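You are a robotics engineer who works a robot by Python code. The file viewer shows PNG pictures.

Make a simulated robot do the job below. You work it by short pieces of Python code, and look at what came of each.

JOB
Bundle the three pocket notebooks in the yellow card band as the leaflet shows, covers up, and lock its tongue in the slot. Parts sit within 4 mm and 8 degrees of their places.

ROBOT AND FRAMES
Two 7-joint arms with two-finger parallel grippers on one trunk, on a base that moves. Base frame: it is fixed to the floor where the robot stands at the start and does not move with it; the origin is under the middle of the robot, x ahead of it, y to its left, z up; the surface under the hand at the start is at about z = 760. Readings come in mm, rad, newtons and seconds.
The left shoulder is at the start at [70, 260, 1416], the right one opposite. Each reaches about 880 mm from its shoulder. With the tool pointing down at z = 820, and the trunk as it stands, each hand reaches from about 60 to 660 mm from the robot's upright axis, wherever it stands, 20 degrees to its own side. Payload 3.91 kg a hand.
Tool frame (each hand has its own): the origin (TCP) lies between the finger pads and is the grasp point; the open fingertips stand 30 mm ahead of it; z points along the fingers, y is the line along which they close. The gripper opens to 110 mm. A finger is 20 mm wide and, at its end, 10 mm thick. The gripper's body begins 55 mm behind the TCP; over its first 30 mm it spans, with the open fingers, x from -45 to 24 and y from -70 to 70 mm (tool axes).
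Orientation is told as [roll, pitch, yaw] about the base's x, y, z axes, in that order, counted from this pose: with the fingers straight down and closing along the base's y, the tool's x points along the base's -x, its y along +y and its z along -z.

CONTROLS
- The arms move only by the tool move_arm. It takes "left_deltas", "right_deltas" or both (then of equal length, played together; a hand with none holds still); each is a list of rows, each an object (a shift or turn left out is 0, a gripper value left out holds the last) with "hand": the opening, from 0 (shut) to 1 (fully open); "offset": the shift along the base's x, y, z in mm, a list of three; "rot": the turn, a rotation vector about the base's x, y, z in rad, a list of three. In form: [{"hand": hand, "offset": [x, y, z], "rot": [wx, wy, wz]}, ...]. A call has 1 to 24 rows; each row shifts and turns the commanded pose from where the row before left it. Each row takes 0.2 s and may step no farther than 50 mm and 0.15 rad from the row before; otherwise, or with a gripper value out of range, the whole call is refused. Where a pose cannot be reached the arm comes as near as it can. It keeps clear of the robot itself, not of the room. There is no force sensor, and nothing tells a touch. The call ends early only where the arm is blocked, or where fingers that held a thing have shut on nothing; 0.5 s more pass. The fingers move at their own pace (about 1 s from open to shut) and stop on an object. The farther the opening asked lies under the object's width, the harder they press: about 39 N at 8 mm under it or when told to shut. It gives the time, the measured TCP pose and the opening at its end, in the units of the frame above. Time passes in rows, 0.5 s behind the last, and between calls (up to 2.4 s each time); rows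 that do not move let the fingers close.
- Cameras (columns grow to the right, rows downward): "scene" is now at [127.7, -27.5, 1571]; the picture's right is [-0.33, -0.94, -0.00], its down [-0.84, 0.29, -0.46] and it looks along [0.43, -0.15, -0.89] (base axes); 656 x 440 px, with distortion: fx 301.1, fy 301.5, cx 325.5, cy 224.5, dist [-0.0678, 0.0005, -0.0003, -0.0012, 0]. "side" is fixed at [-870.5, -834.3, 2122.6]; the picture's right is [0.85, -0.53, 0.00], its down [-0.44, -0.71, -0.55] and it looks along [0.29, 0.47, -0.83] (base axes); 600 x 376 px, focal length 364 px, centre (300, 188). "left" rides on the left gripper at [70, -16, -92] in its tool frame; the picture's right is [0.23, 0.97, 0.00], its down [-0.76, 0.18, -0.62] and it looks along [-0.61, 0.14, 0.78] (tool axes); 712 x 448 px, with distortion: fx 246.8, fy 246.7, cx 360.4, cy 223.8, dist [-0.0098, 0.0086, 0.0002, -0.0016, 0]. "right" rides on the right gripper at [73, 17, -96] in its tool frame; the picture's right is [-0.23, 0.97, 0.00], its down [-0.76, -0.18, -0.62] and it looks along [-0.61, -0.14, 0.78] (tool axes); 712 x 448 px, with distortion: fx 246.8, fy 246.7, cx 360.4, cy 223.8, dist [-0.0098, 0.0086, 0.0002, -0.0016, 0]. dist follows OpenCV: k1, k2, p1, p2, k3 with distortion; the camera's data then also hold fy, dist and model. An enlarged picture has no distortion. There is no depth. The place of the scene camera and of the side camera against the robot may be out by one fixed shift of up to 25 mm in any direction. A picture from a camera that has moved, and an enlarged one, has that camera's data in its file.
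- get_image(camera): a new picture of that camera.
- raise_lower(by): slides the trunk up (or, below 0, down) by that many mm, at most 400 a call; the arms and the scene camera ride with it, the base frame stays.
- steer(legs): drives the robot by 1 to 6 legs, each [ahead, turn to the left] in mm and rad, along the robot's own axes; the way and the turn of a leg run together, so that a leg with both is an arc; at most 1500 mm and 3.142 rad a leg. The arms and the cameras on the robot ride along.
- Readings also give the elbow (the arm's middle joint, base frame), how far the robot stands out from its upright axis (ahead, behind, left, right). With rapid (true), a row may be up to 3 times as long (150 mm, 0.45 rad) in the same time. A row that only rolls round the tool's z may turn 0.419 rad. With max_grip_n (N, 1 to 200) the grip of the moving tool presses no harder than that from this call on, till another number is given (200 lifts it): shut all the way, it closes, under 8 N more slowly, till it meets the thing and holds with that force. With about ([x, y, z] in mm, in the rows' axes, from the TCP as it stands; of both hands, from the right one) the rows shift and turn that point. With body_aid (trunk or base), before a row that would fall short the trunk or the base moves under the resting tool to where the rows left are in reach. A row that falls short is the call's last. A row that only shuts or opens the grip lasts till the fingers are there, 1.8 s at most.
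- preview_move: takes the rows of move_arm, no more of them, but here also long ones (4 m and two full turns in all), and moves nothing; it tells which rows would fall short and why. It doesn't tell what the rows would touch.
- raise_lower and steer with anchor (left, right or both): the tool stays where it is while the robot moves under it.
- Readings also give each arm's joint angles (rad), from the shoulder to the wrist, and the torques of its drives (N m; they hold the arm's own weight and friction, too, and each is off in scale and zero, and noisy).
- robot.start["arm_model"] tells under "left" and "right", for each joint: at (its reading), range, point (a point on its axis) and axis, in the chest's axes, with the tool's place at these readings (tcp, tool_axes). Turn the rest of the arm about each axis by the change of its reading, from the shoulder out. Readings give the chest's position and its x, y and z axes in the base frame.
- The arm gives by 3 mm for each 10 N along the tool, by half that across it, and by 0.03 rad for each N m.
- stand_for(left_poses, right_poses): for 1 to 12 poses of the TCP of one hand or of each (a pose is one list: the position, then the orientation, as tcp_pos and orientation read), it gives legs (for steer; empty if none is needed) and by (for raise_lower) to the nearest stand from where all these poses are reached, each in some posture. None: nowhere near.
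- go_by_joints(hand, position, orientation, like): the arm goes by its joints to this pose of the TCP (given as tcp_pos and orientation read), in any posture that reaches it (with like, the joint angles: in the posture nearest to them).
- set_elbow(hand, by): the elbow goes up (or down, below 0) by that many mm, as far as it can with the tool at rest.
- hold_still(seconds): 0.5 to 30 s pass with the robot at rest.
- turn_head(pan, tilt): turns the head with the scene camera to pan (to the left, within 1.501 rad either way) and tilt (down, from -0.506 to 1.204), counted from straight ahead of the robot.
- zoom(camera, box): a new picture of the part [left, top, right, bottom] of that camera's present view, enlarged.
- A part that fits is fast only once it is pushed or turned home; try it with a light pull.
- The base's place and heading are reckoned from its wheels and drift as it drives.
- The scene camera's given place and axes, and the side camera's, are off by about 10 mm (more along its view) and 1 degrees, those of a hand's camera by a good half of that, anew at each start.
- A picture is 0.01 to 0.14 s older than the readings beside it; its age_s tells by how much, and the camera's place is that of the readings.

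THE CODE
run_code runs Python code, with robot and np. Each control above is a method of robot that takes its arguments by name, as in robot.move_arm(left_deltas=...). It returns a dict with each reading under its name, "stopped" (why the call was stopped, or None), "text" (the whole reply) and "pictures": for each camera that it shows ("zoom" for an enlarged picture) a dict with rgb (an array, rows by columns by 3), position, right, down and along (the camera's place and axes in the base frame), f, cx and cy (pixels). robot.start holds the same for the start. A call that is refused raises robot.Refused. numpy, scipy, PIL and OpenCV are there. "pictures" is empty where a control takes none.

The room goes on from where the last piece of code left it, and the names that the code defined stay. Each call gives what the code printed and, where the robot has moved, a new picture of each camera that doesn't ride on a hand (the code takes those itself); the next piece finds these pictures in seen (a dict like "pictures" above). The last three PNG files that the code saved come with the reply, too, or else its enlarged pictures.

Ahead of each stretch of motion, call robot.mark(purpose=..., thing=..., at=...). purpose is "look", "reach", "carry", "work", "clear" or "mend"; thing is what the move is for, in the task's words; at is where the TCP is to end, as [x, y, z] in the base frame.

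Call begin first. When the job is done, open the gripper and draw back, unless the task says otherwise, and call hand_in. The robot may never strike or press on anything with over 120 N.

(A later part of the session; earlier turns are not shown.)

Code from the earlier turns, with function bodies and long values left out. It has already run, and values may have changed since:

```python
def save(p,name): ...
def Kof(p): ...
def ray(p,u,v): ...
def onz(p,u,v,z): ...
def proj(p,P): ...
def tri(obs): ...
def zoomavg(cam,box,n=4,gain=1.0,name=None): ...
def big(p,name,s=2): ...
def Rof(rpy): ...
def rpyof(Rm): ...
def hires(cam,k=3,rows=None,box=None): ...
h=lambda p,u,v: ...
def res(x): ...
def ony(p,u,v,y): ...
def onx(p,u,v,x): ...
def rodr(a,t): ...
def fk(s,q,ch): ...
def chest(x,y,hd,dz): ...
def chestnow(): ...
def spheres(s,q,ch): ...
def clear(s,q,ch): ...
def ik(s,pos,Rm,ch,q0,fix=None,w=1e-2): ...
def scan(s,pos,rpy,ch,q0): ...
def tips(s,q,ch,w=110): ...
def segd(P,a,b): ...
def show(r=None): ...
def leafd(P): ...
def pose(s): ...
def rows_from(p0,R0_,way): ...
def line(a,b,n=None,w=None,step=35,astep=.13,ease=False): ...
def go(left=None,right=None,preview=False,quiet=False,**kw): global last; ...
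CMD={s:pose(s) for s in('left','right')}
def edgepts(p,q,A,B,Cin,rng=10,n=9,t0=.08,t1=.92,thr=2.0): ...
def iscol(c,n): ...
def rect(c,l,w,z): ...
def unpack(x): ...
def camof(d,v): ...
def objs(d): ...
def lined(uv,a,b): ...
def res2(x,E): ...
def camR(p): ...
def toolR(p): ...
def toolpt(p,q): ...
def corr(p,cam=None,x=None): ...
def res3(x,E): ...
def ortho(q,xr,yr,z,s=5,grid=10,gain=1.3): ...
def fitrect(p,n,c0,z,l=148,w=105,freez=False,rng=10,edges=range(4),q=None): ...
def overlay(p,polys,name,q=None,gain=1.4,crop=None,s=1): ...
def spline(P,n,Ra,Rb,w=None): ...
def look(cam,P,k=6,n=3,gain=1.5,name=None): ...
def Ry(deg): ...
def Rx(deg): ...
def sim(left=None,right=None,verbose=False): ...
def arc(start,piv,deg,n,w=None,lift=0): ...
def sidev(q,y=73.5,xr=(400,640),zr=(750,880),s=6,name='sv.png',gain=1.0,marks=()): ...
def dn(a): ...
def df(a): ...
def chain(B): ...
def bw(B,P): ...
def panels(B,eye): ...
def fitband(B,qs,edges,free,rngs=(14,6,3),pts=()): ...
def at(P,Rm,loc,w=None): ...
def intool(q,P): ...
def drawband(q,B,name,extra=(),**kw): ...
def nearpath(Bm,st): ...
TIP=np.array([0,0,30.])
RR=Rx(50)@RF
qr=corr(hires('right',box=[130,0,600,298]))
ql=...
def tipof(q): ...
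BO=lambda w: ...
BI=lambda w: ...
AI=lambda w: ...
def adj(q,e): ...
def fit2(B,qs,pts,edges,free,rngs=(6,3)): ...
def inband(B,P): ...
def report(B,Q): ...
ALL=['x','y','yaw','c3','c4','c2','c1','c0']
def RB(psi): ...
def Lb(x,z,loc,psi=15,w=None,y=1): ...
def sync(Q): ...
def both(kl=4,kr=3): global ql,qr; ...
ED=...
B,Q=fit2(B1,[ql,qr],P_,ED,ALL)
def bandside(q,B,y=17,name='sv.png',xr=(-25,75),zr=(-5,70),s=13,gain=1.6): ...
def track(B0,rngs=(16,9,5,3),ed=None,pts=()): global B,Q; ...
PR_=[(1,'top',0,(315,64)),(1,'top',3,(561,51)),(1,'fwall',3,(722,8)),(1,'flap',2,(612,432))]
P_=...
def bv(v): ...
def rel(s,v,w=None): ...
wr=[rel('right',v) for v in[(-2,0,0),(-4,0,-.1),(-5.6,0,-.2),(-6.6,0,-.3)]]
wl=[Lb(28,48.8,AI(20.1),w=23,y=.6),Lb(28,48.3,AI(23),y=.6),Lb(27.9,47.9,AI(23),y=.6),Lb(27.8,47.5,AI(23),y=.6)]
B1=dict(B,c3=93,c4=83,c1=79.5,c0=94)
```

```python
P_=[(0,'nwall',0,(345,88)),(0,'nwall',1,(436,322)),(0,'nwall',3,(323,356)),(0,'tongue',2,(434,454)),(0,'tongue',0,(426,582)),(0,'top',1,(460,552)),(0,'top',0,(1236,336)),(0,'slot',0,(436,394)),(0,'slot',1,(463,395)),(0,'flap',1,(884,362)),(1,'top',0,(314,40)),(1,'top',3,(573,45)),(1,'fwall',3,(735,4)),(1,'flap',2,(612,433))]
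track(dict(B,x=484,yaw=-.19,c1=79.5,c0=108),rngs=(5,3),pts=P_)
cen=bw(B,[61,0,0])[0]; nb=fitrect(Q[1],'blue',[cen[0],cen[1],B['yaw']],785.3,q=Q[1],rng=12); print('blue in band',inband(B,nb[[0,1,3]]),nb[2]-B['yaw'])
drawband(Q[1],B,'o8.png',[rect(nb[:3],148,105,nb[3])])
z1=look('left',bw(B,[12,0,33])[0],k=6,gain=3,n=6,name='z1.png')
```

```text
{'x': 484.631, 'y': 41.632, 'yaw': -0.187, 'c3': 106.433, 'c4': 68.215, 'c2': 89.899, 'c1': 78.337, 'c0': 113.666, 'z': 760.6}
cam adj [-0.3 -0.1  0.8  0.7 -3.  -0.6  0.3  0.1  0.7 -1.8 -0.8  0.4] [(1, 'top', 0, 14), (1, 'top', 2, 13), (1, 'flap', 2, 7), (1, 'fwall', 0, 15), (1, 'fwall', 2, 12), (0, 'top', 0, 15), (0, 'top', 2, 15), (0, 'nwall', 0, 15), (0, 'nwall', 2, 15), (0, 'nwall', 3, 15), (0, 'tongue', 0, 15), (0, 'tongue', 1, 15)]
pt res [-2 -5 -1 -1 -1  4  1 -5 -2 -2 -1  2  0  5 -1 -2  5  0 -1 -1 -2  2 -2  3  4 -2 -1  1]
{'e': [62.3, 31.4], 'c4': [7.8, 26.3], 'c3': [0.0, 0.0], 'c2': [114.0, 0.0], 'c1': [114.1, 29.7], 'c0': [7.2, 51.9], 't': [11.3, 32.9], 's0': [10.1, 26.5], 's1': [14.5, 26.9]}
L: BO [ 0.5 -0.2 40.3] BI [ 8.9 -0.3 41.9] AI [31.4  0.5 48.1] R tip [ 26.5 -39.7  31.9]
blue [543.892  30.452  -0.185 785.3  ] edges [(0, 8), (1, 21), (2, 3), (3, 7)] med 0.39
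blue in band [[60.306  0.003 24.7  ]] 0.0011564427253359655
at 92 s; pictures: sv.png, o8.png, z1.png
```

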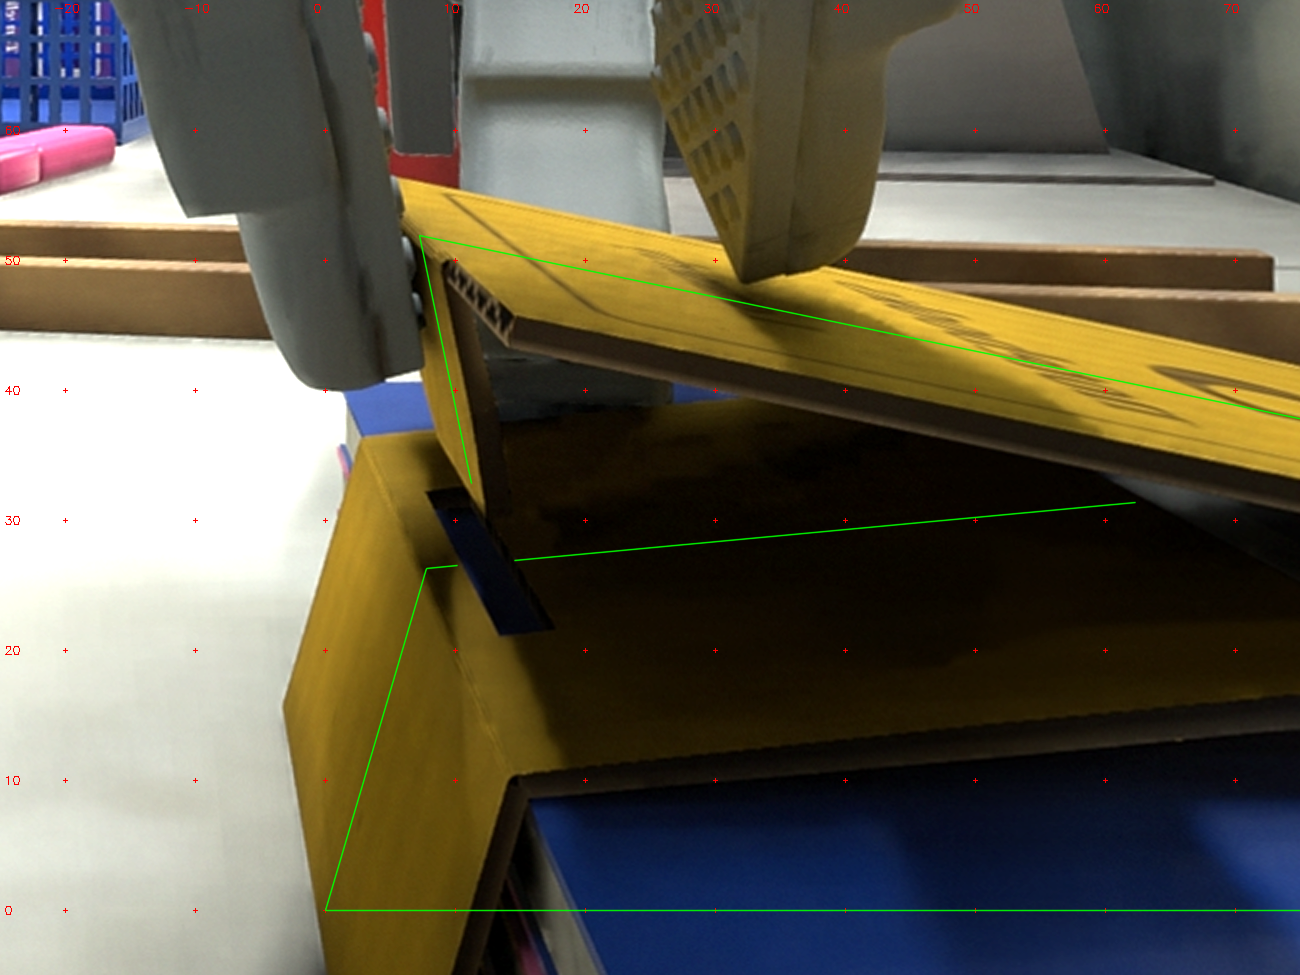

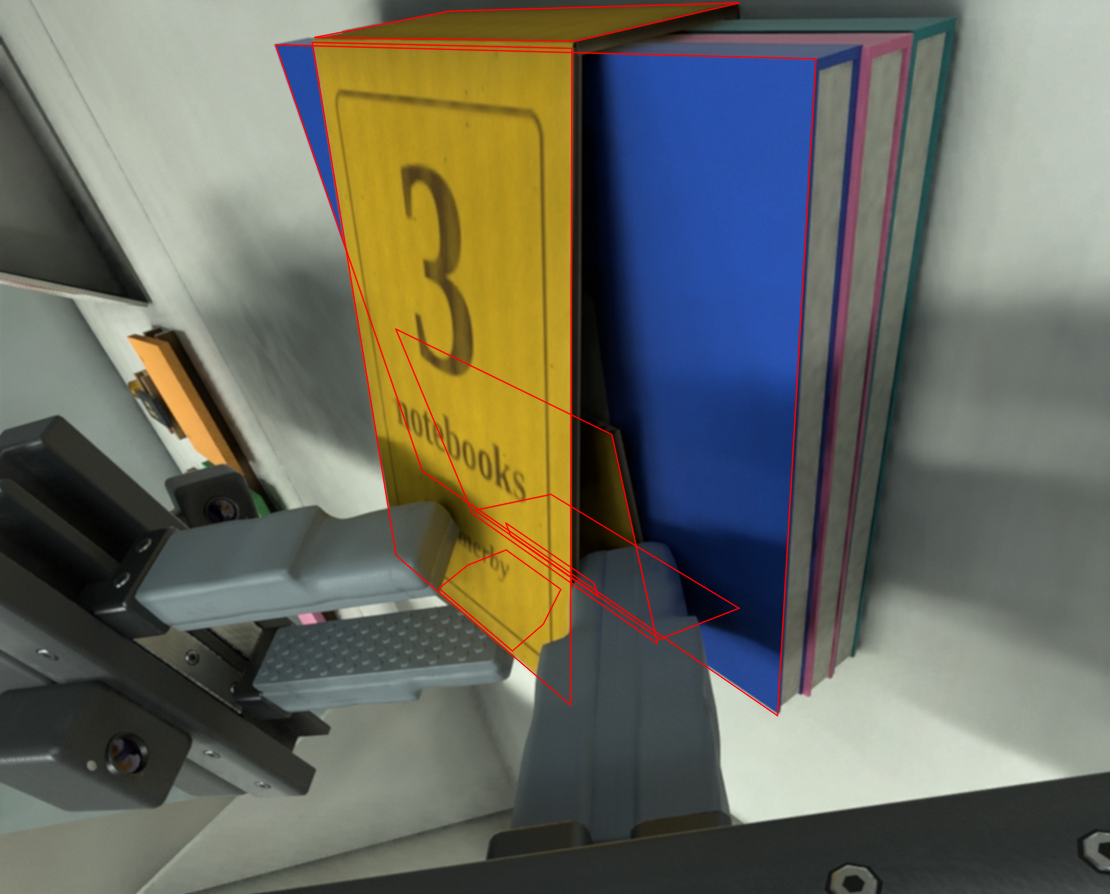

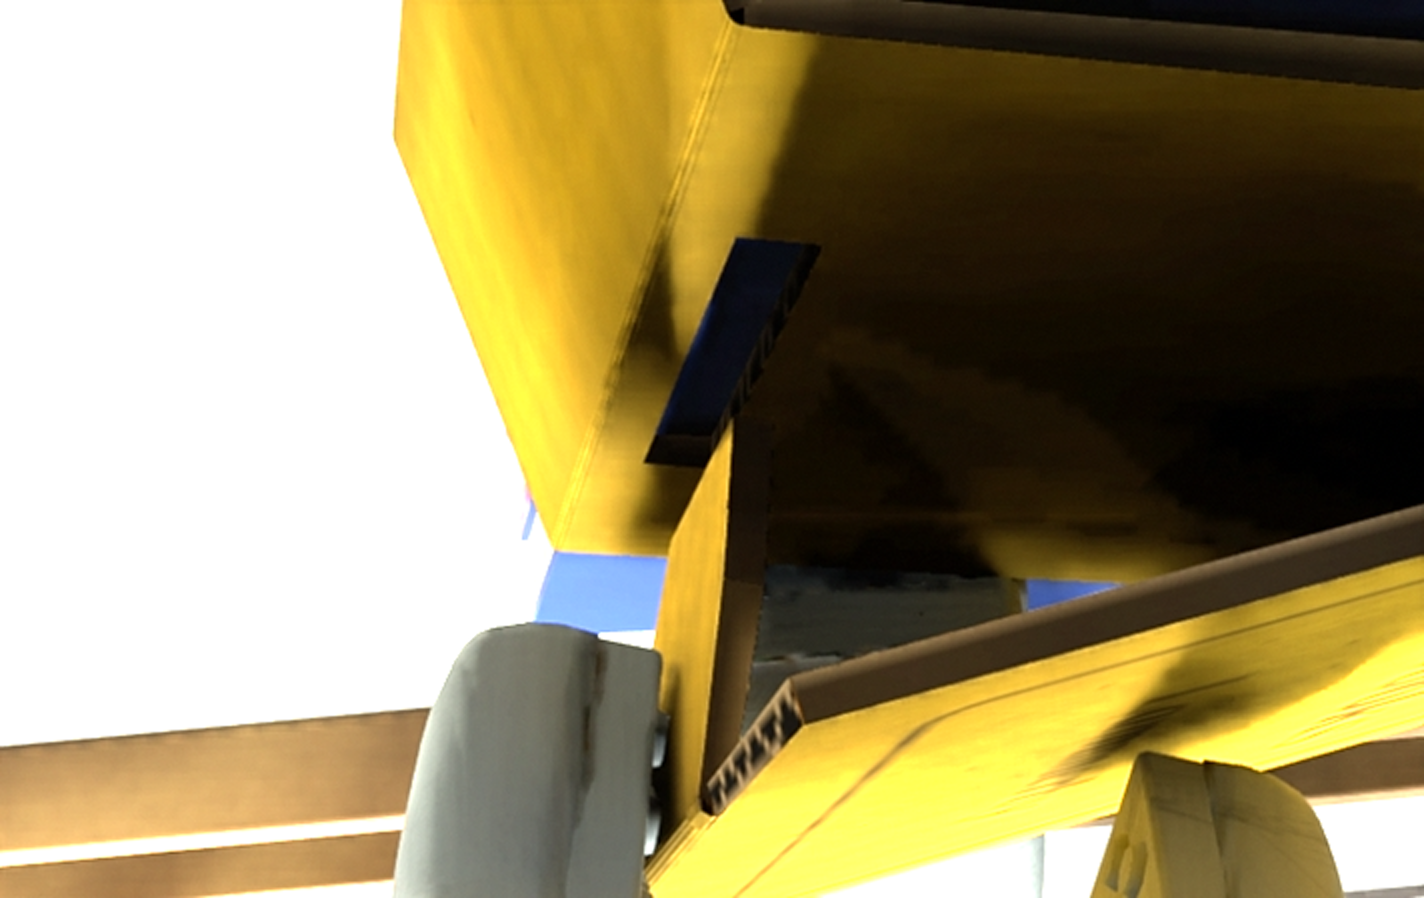

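```python
print(inband(B,CMD['right'][0]+CMD['right'][1]@TIP),inband(B,CMD['left'][0]+CMD['left'][1]@AI(23.4)))
wr=[rel('right',v) for v in[(0,0,1.4),(-.6,0,2.4),(-2,0,2.5),(-3.4,0,2.5),(-4.4,0,2.5)]]
wl=[Lb(x_,z_,AI(23.4),y=.3) for x_,z_ in[(29.6,49.4),(29.1,50.5),(28.9,50.6),(28.9,50.6),(28.9,50.6)]]
go(wl,wr)
both()
E0=np.array([-.2,.1,.4,.8,-3,0])
B1=dict(B,c3=93,c4=80,c1=77,c0=96)
drawband(adj(ql,E0),B1,'o7.png',gain=2.2); drawband(qr,B1,'o8.png')
```

```text
[[ 23.989 -40.631  31.691]] [[29.985 -0.648 47.552]]
left err [ 1.209  0.698 -2.276] [0.002 0.003 0.002]
right err [ 1.87   1.296 -1.087] [ 0.001  0.    -0.002]
stopped: None t 93.6
left [499.5, 57.1, 831.7] [0.39, -0.833, -2.051] w 23.4 q [1.1, 0.585, -1.883, 1.819, -0.271, -0.054, 0.614] elb [441.6, 467.5, 1104.7] tq [17.85, 0.67, 8.63, 4.65, 1.46, 0.47, 0.14] clr 51
right [498.2, -23.6, 813.0] [-0.873, -0.002, 3.138] w 0.0 q [1.208, 0.541, -2.115, 1.782, -0.113, -0.009, -0.586] elb [460.1, -406.1, 1128.6] tq [17.67, -0.42, 6.75, 4.83, 1.48, 0.55, -0.07] clr 146
[79.0, 20.8, 0.001] [78.7, 22.1, 1266.3]
at 94 s; pictures: scene, side, o7.png, o8.png
```

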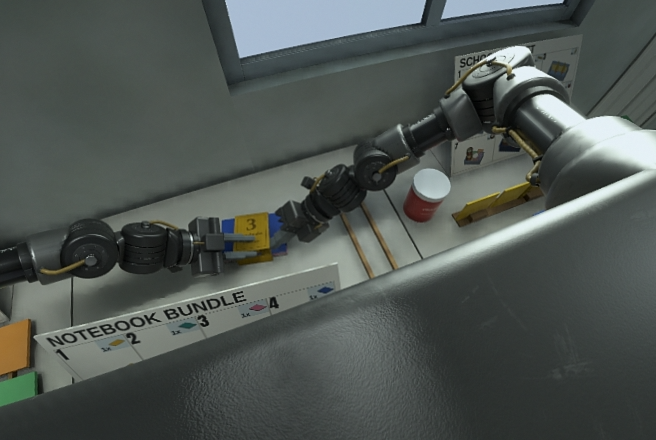

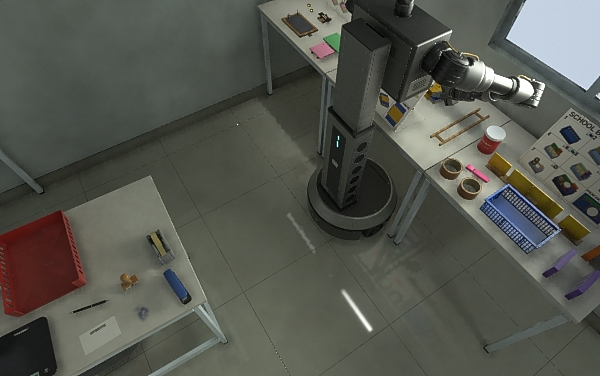

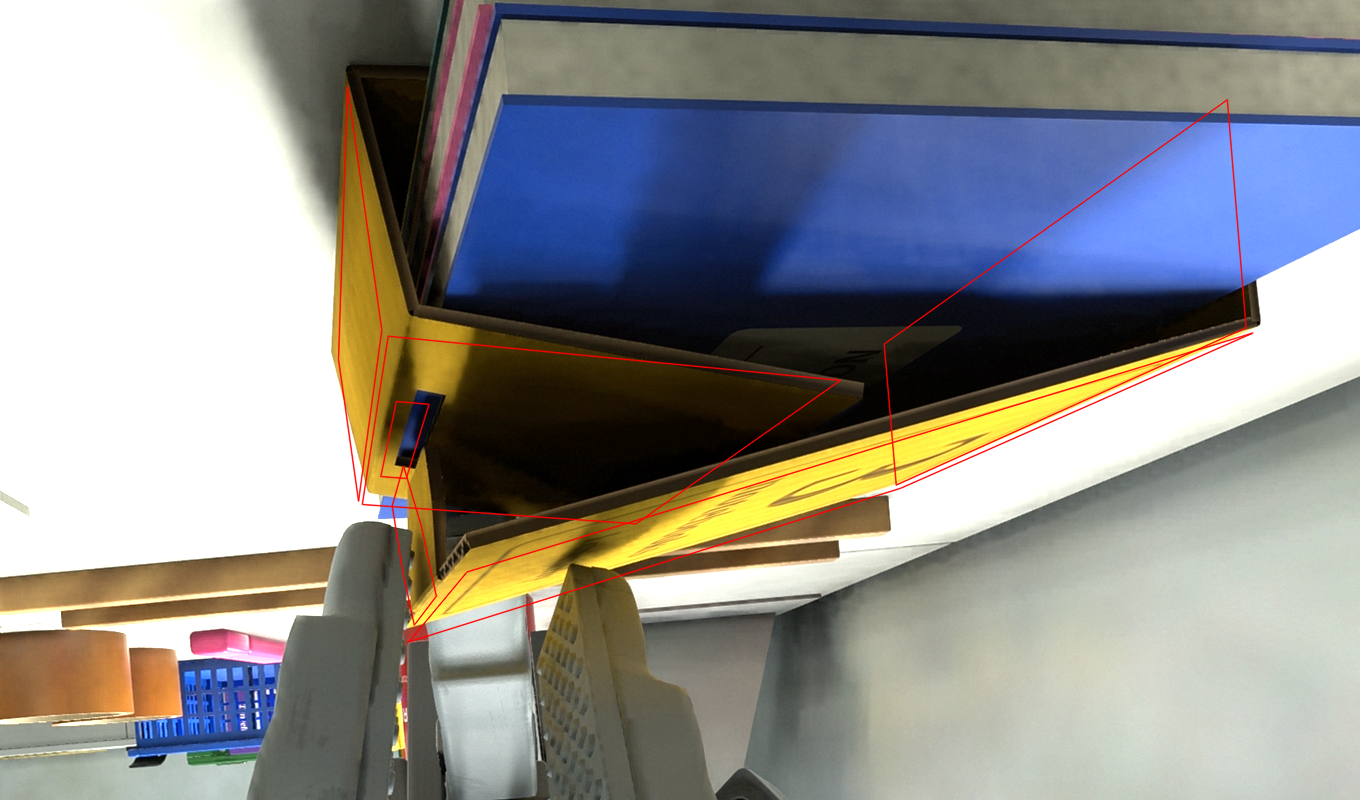

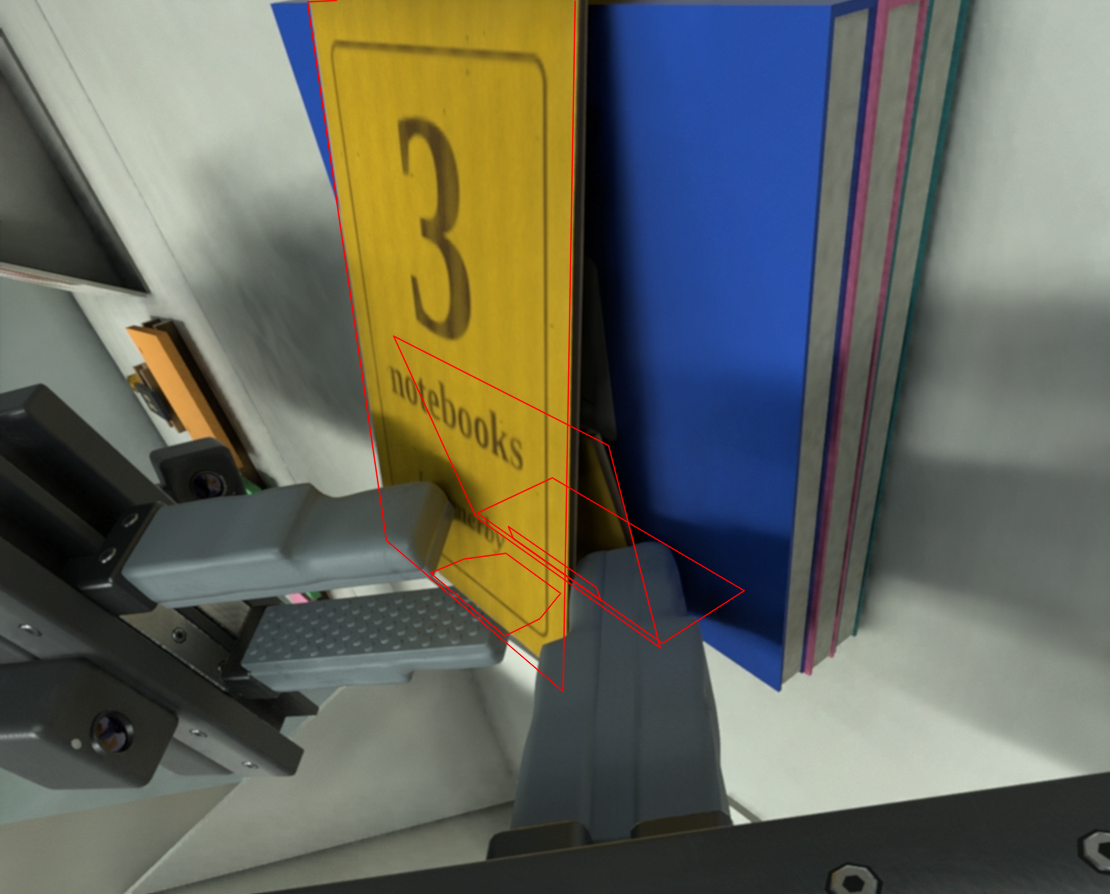

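```python
P_=[(0,'nwall',0,(346,73)),(0,'nwall',1,(411,316)),(0,'nwall',3,(332,349)),(0,'tongue',2,(425,450)),(0,'tongue',0,(437,577)),(0,'top',1,(470,546)),(0,'top',0,(1255,325)),(0,'slot',0,(417,390)),(0,'slot',1,(445,394)),(0,'slot',3,(395,466)),(0,'flap',1,(862,396)),(1,'top',0,(309,1)),(1,'flap',2,(592,441))]
ED=[(1,'top',0),(1,'top',2),(1,'flap',2),(0,'top',0),(0,'top',2),(0,'nwall',0),(0,'nwall',2),(0,'nwall',3),(0,'tongue',0),(0,'tongue',1),(0,'flap',0)]
track(dict(B,c3=100,c4=70,c0=104),rngs=(5,3),pts=P_)
cen=bw(B,[61,0,0])[0]; nb=fitrect(Q[1],'blue',[cen[0],cen[1],B['yaw']],785.3,q=Q[1],rng=12); print('blue in band',inband(B,nb[[0,1,3]]),nb[2]-B['yaw'])
bandside(Q[0],B,y=0,gain=2.5); bandside(Q[0],B,y=40,gain=2.5,name='sv2.png')
```

```text
{'x': 484.323, 'y': 43.229, 'yaw': -0.201, 'c3': 99.969, 'c4': 69.102, 'c2': 87.792, 'c1': 79.828, 'c0': 103.976, 'z': 760.6}
cam adj [ 0.2  0.2  1.4  0.2 -0.3  1.2 -0.2 -0.2  0.6 -0.   0.3 -1. ] [(1, 'top', 0, 14), (1, 'top', 2, 14), (1, 'flap', 2, 7), (0, 'top', 0, 15), (0, 'top', 2, 14), (0, 'nwall', 0, 15), (0, 'nwall', 2, 15), (0, 'nwall', 3, 15), (0, 'tongue', 0, 15), (0, 'tongue', 1, 15), (0, 'flap', 0, 15)]
pt res [-1 -4 -3 -3 -2  2 -1 -7 -1 -1  0  3  0  3 -2 -2  3 -1 -3  0  0  2 -2 -8 -1  0]
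{'e': [58.5, 37.4], 'c4': [4.7, 27.0], 'c3': [0.0, 0.0], 'c2': [114.0, 0.0], 'c1': [115.1, 29.7], 'c0': [8.6, 53.1], 't': [9.1, 33.6], 's0': [7.1, 27.4], 's1': [11.4, 28.3]}
L: BO [-0.3  0.3 42. ] BI [ 8.1  0.  43.6] AI [30.7  0.4 49.6] R tip [ 22.2 -40.4  33.7]
blue [544.334  31.375  -0.2   785.3  ] edges [(1, 21), (2, 3), (3, 7)] med 0.13
blue in band [[61.17  0.34 24.7 ]] 0.00044673685405605124
at 94 s; pictures: sv.png, sv2.png
```

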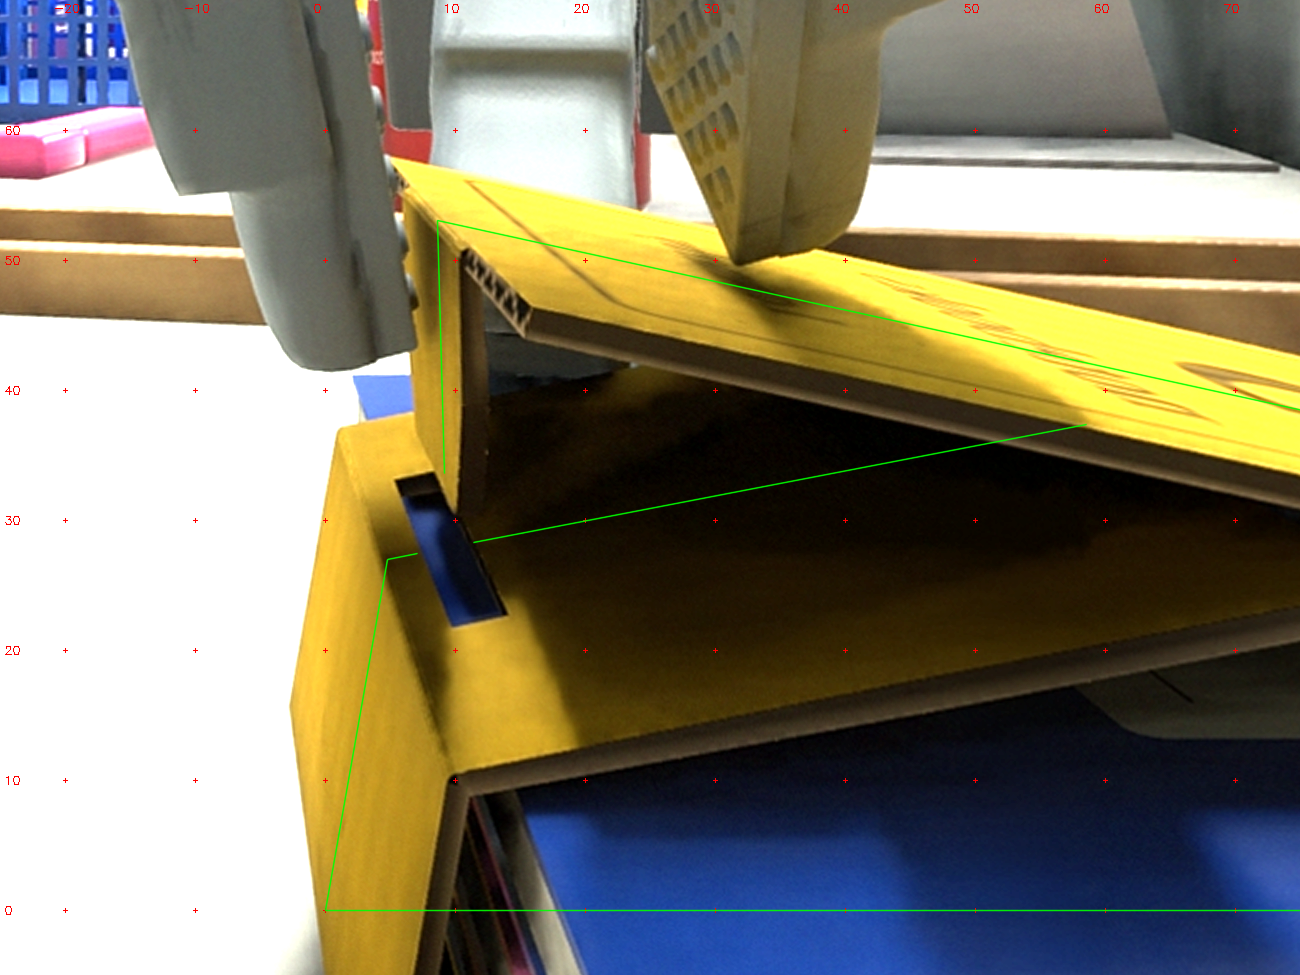

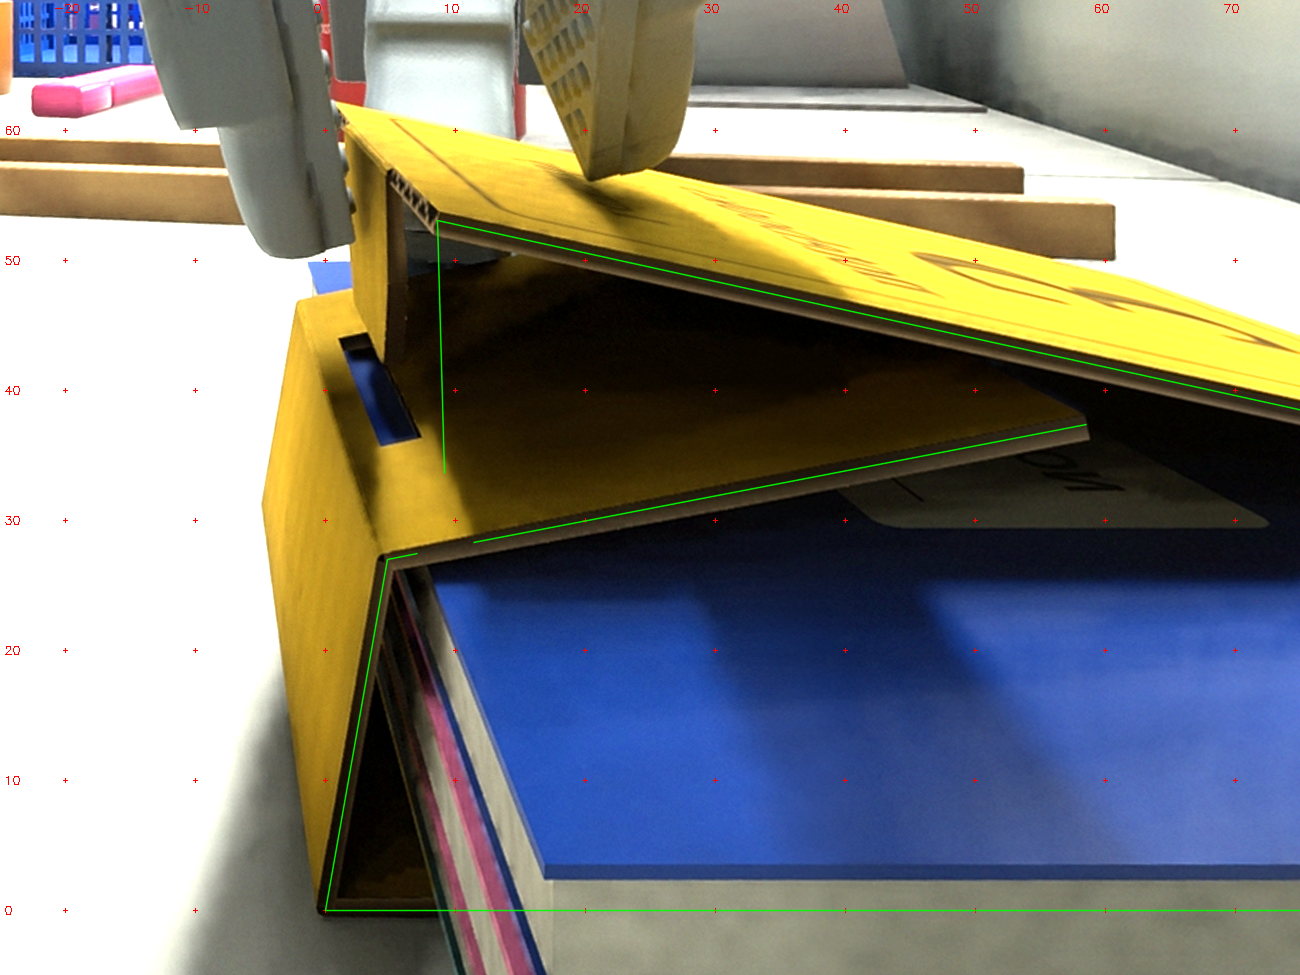

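```python
import inspect
print(B)
both()
drawband(Q[0],B,'l.png')
drawband(Q[1],B,'r.png')
look('scene',[520,32,810],name='z3.png')
```

```text
{'x': np.float64(484.3228732896072), 'y': np.float64(43.22875853774306), 'yaw': np.float64(-0.2005667388417589), 'c3': np.float64(99.96905220967008), 'c4': np.float64(69.10230374965488), 'c2': np.float64(87.79153671648574), 'c1': np.float64(79.82767630502092), 'c0': np.float64(103.97617152561922), 'z': 760.6}
at 94 s; pictures: l.png, r.png, z3.png
```

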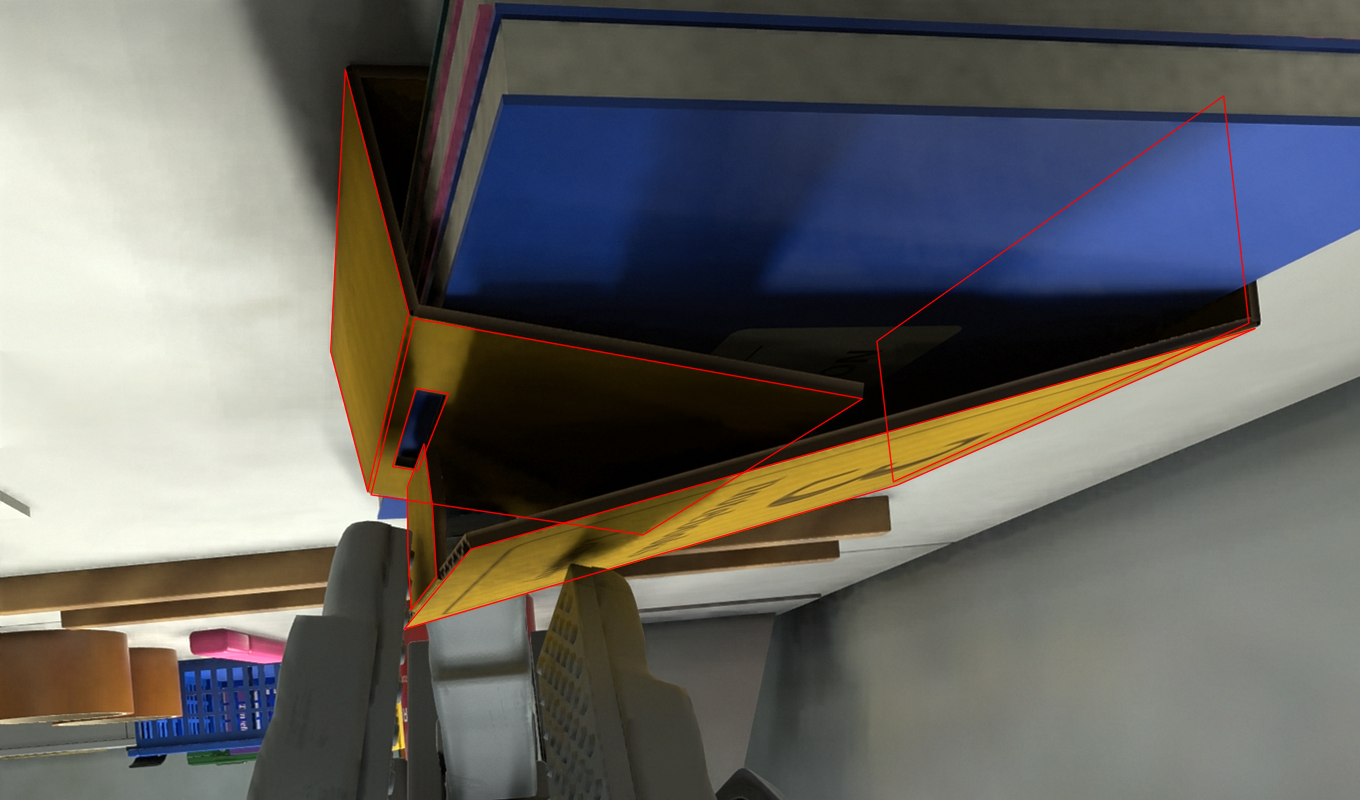

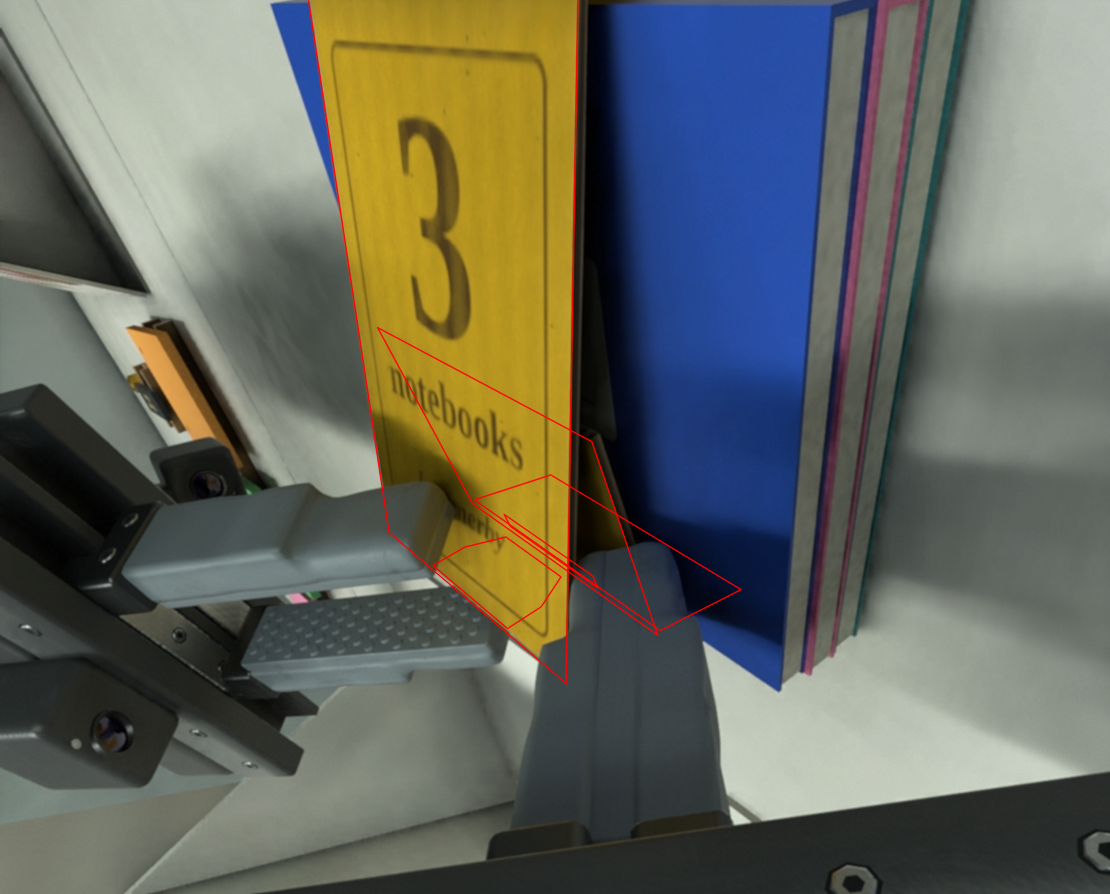

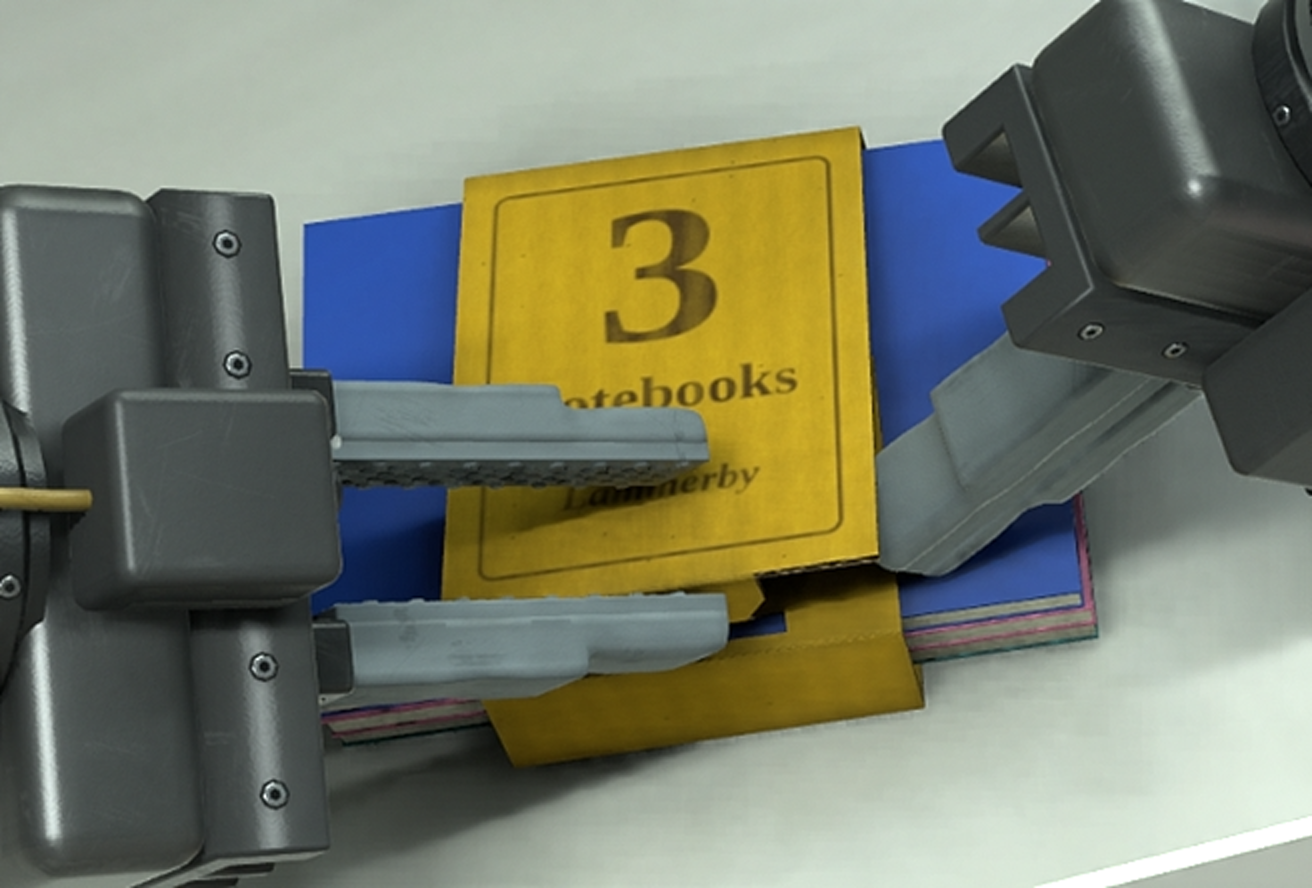

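```python
bandside(Q[0],B,y=17,name='sv.png')
print(chain(B))
for s in ['left','right']:
    print(s,pose(s))
print(CMD)
print(RR, TIP)
import dis
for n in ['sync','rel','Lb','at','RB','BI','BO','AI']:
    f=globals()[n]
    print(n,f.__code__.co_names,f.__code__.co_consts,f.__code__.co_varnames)
```

```text
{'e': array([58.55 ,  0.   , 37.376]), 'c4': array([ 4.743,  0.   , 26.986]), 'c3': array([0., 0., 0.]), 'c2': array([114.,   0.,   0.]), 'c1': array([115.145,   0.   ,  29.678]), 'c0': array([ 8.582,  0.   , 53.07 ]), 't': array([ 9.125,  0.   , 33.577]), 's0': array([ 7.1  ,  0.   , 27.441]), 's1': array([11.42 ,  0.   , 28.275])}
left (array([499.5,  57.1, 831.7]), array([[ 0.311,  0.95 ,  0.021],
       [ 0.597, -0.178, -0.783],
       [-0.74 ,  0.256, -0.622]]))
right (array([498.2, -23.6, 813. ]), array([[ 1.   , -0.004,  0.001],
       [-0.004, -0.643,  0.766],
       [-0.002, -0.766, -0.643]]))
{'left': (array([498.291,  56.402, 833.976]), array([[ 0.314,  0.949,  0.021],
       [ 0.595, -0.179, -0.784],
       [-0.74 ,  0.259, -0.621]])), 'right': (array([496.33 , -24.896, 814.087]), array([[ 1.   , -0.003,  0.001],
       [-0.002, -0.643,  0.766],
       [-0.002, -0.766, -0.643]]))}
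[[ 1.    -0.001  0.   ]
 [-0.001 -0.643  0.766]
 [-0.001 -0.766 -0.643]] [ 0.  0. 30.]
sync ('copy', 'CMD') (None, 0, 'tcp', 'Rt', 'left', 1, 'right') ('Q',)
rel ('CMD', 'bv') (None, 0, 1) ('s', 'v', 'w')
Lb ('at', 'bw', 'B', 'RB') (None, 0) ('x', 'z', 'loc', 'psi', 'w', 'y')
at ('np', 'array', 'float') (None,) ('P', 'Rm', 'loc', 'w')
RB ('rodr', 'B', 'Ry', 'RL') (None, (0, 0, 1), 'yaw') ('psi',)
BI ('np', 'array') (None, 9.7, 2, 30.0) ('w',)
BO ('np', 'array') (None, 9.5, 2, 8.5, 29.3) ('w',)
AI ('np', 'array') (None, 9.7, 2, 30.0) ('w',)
at 94 s; pictures: sv.png
```

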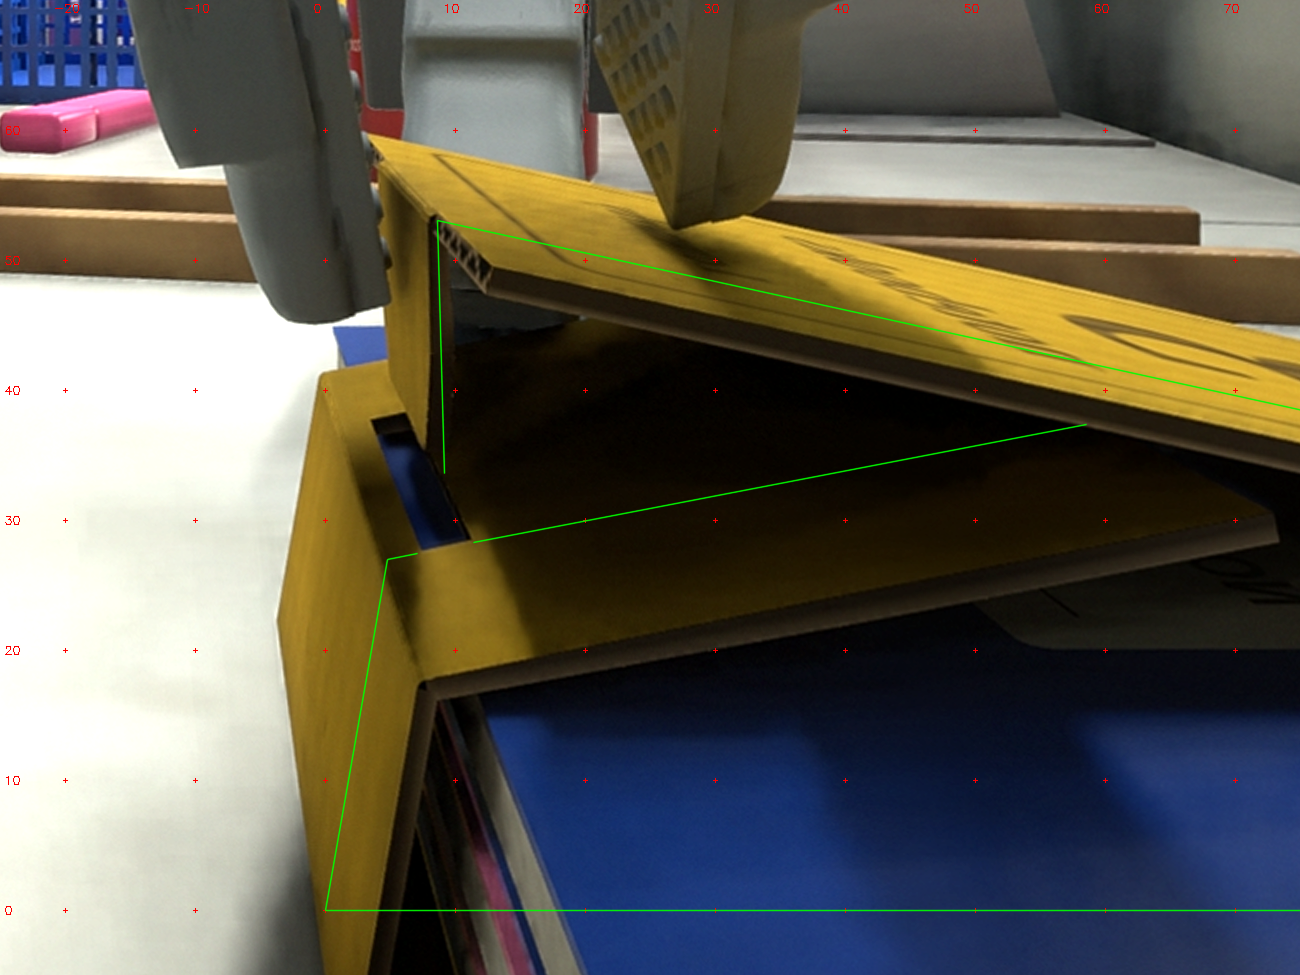

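```python
sync(Q)
print(CMD['left'][0],CMD['right'][0])
Lw=[rel('left',(-0.3,0,-0.5)),rel('left',(-0.8,0,-1.2)),rel('left',(-1.2,0,-1.8)),rel('left',(-1.5,0,-2))]
Rw=[rel('right',(-2,-0.5,0.3)),rel('right',(-3.5,-3,1)),rel('right',(-5,-8,3)),rel('right',(-6,-13,6))]
sim(Lw,Rw)
robot.mark(purpose='work',thing='tongue of the yellow card band',at=[float(v) for v in Lw[-1][0]])
go(left=Lw,right=Rw)
both()
drawband(corr(ql) if False else Q[0],B,'l0.png')
B1,Q1=track(B,rngs=(9,5,3))
drawband(Q1[0],B1,'l.png')
bandside(Q1[0],B1,y=17,name='sv.png')
look('scene',[520,32,810],name='z3.png')
```

```text
[499.696  57.257 833.074] [498.005 -23.761 813.576]
ikerr [0. 0.] leafL,leafR,arms,wall,zmin [ 50. 143. 101. 161. 798.]
left err [-1.126 -1.056 -0.874] [-0.     0.    -0.001]
right err [-1.935 -0.395  0.524] [0.001 0.001 0.005]
stopped: None t 94.8
left [497.1, 56.5, 830.2] [0.39, -0.833, -2.051] w 23.3 q [1.096, 0.586, -1.885, 1.819, -0.267, -0.056, 0.611] elb [441.7, 467.6, 1104.5] tq [17.15, 0.08, 7.97, 4.08, 1.34, 0.45, 0.16] clr 50
right [487.6, -35.7, 820.1] [-0.873, -0.003, 3.143] w 0.0 q [1.213, 0.579, -2.121, 1.829, -0.115, -0.021, -0.602] elb [452.2, -423.1, 1132.7] tq [18.87, 2.1, 6.62, 3.73, 1.45, 0.43, -0.1] clr 141
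[79.0, 20.8, 0.001] [78.6, 22.2, 1266.2]
{'x': 483.803, 'y': 42.244, 'yaw': -0.174, 'c3': 98.043, 'c4': 72.227, 'c2': 87.98, 'c1': 79.104, 'c0': 99.358, 'z': 760.6}
cam adj [ -0.1  -0.1   0.7 -49.6  23.3  -0.9  11.8   0.1  -1.3  -0.8  15.8   0.8] [(1, 'top', 0, 12), (1, 'top', 2, 13), (1, 'flap', 2, 9), (0, 'top', 0, 11), (0, 'top', 2, 11), (0, 'nwall', 0, 15), (0, 'nwall', 2, 14), (0, 'nwall', 3, 8), (0, 'tongue', 0, 12), (0, 'tongue', 1, 12), (0, 'flap', 0, 7)]
{'e': [57.8, 36.4], 'c4': [3.8, 27.1], 'c3': [0.0, 0.0], 'c2': [114.0, 0.0], 'c1': [115.0, 29.7], 'c0': [8.7, 54.1], 't': [7.5, 34.6], 's0': [6.2, 27.5], 's1': [10.5, 28.3]}
L: BO [-2.9 -1.6 41. ] BI [ 5.5 -2.  42.4] AI [28.1 -2.  48.1] R tip [ 24.4 -51.4  38.9]
Traceback (most recent call last):
  File "code67", line 11, in <module>
    B1,Q1=track(B,rngs=(9,5,3))
    ^^^^^
TypeError: cannot unpack non-iterable NoneType object
at 95 s; pictures: scene, side, l0.png, sv.png
```

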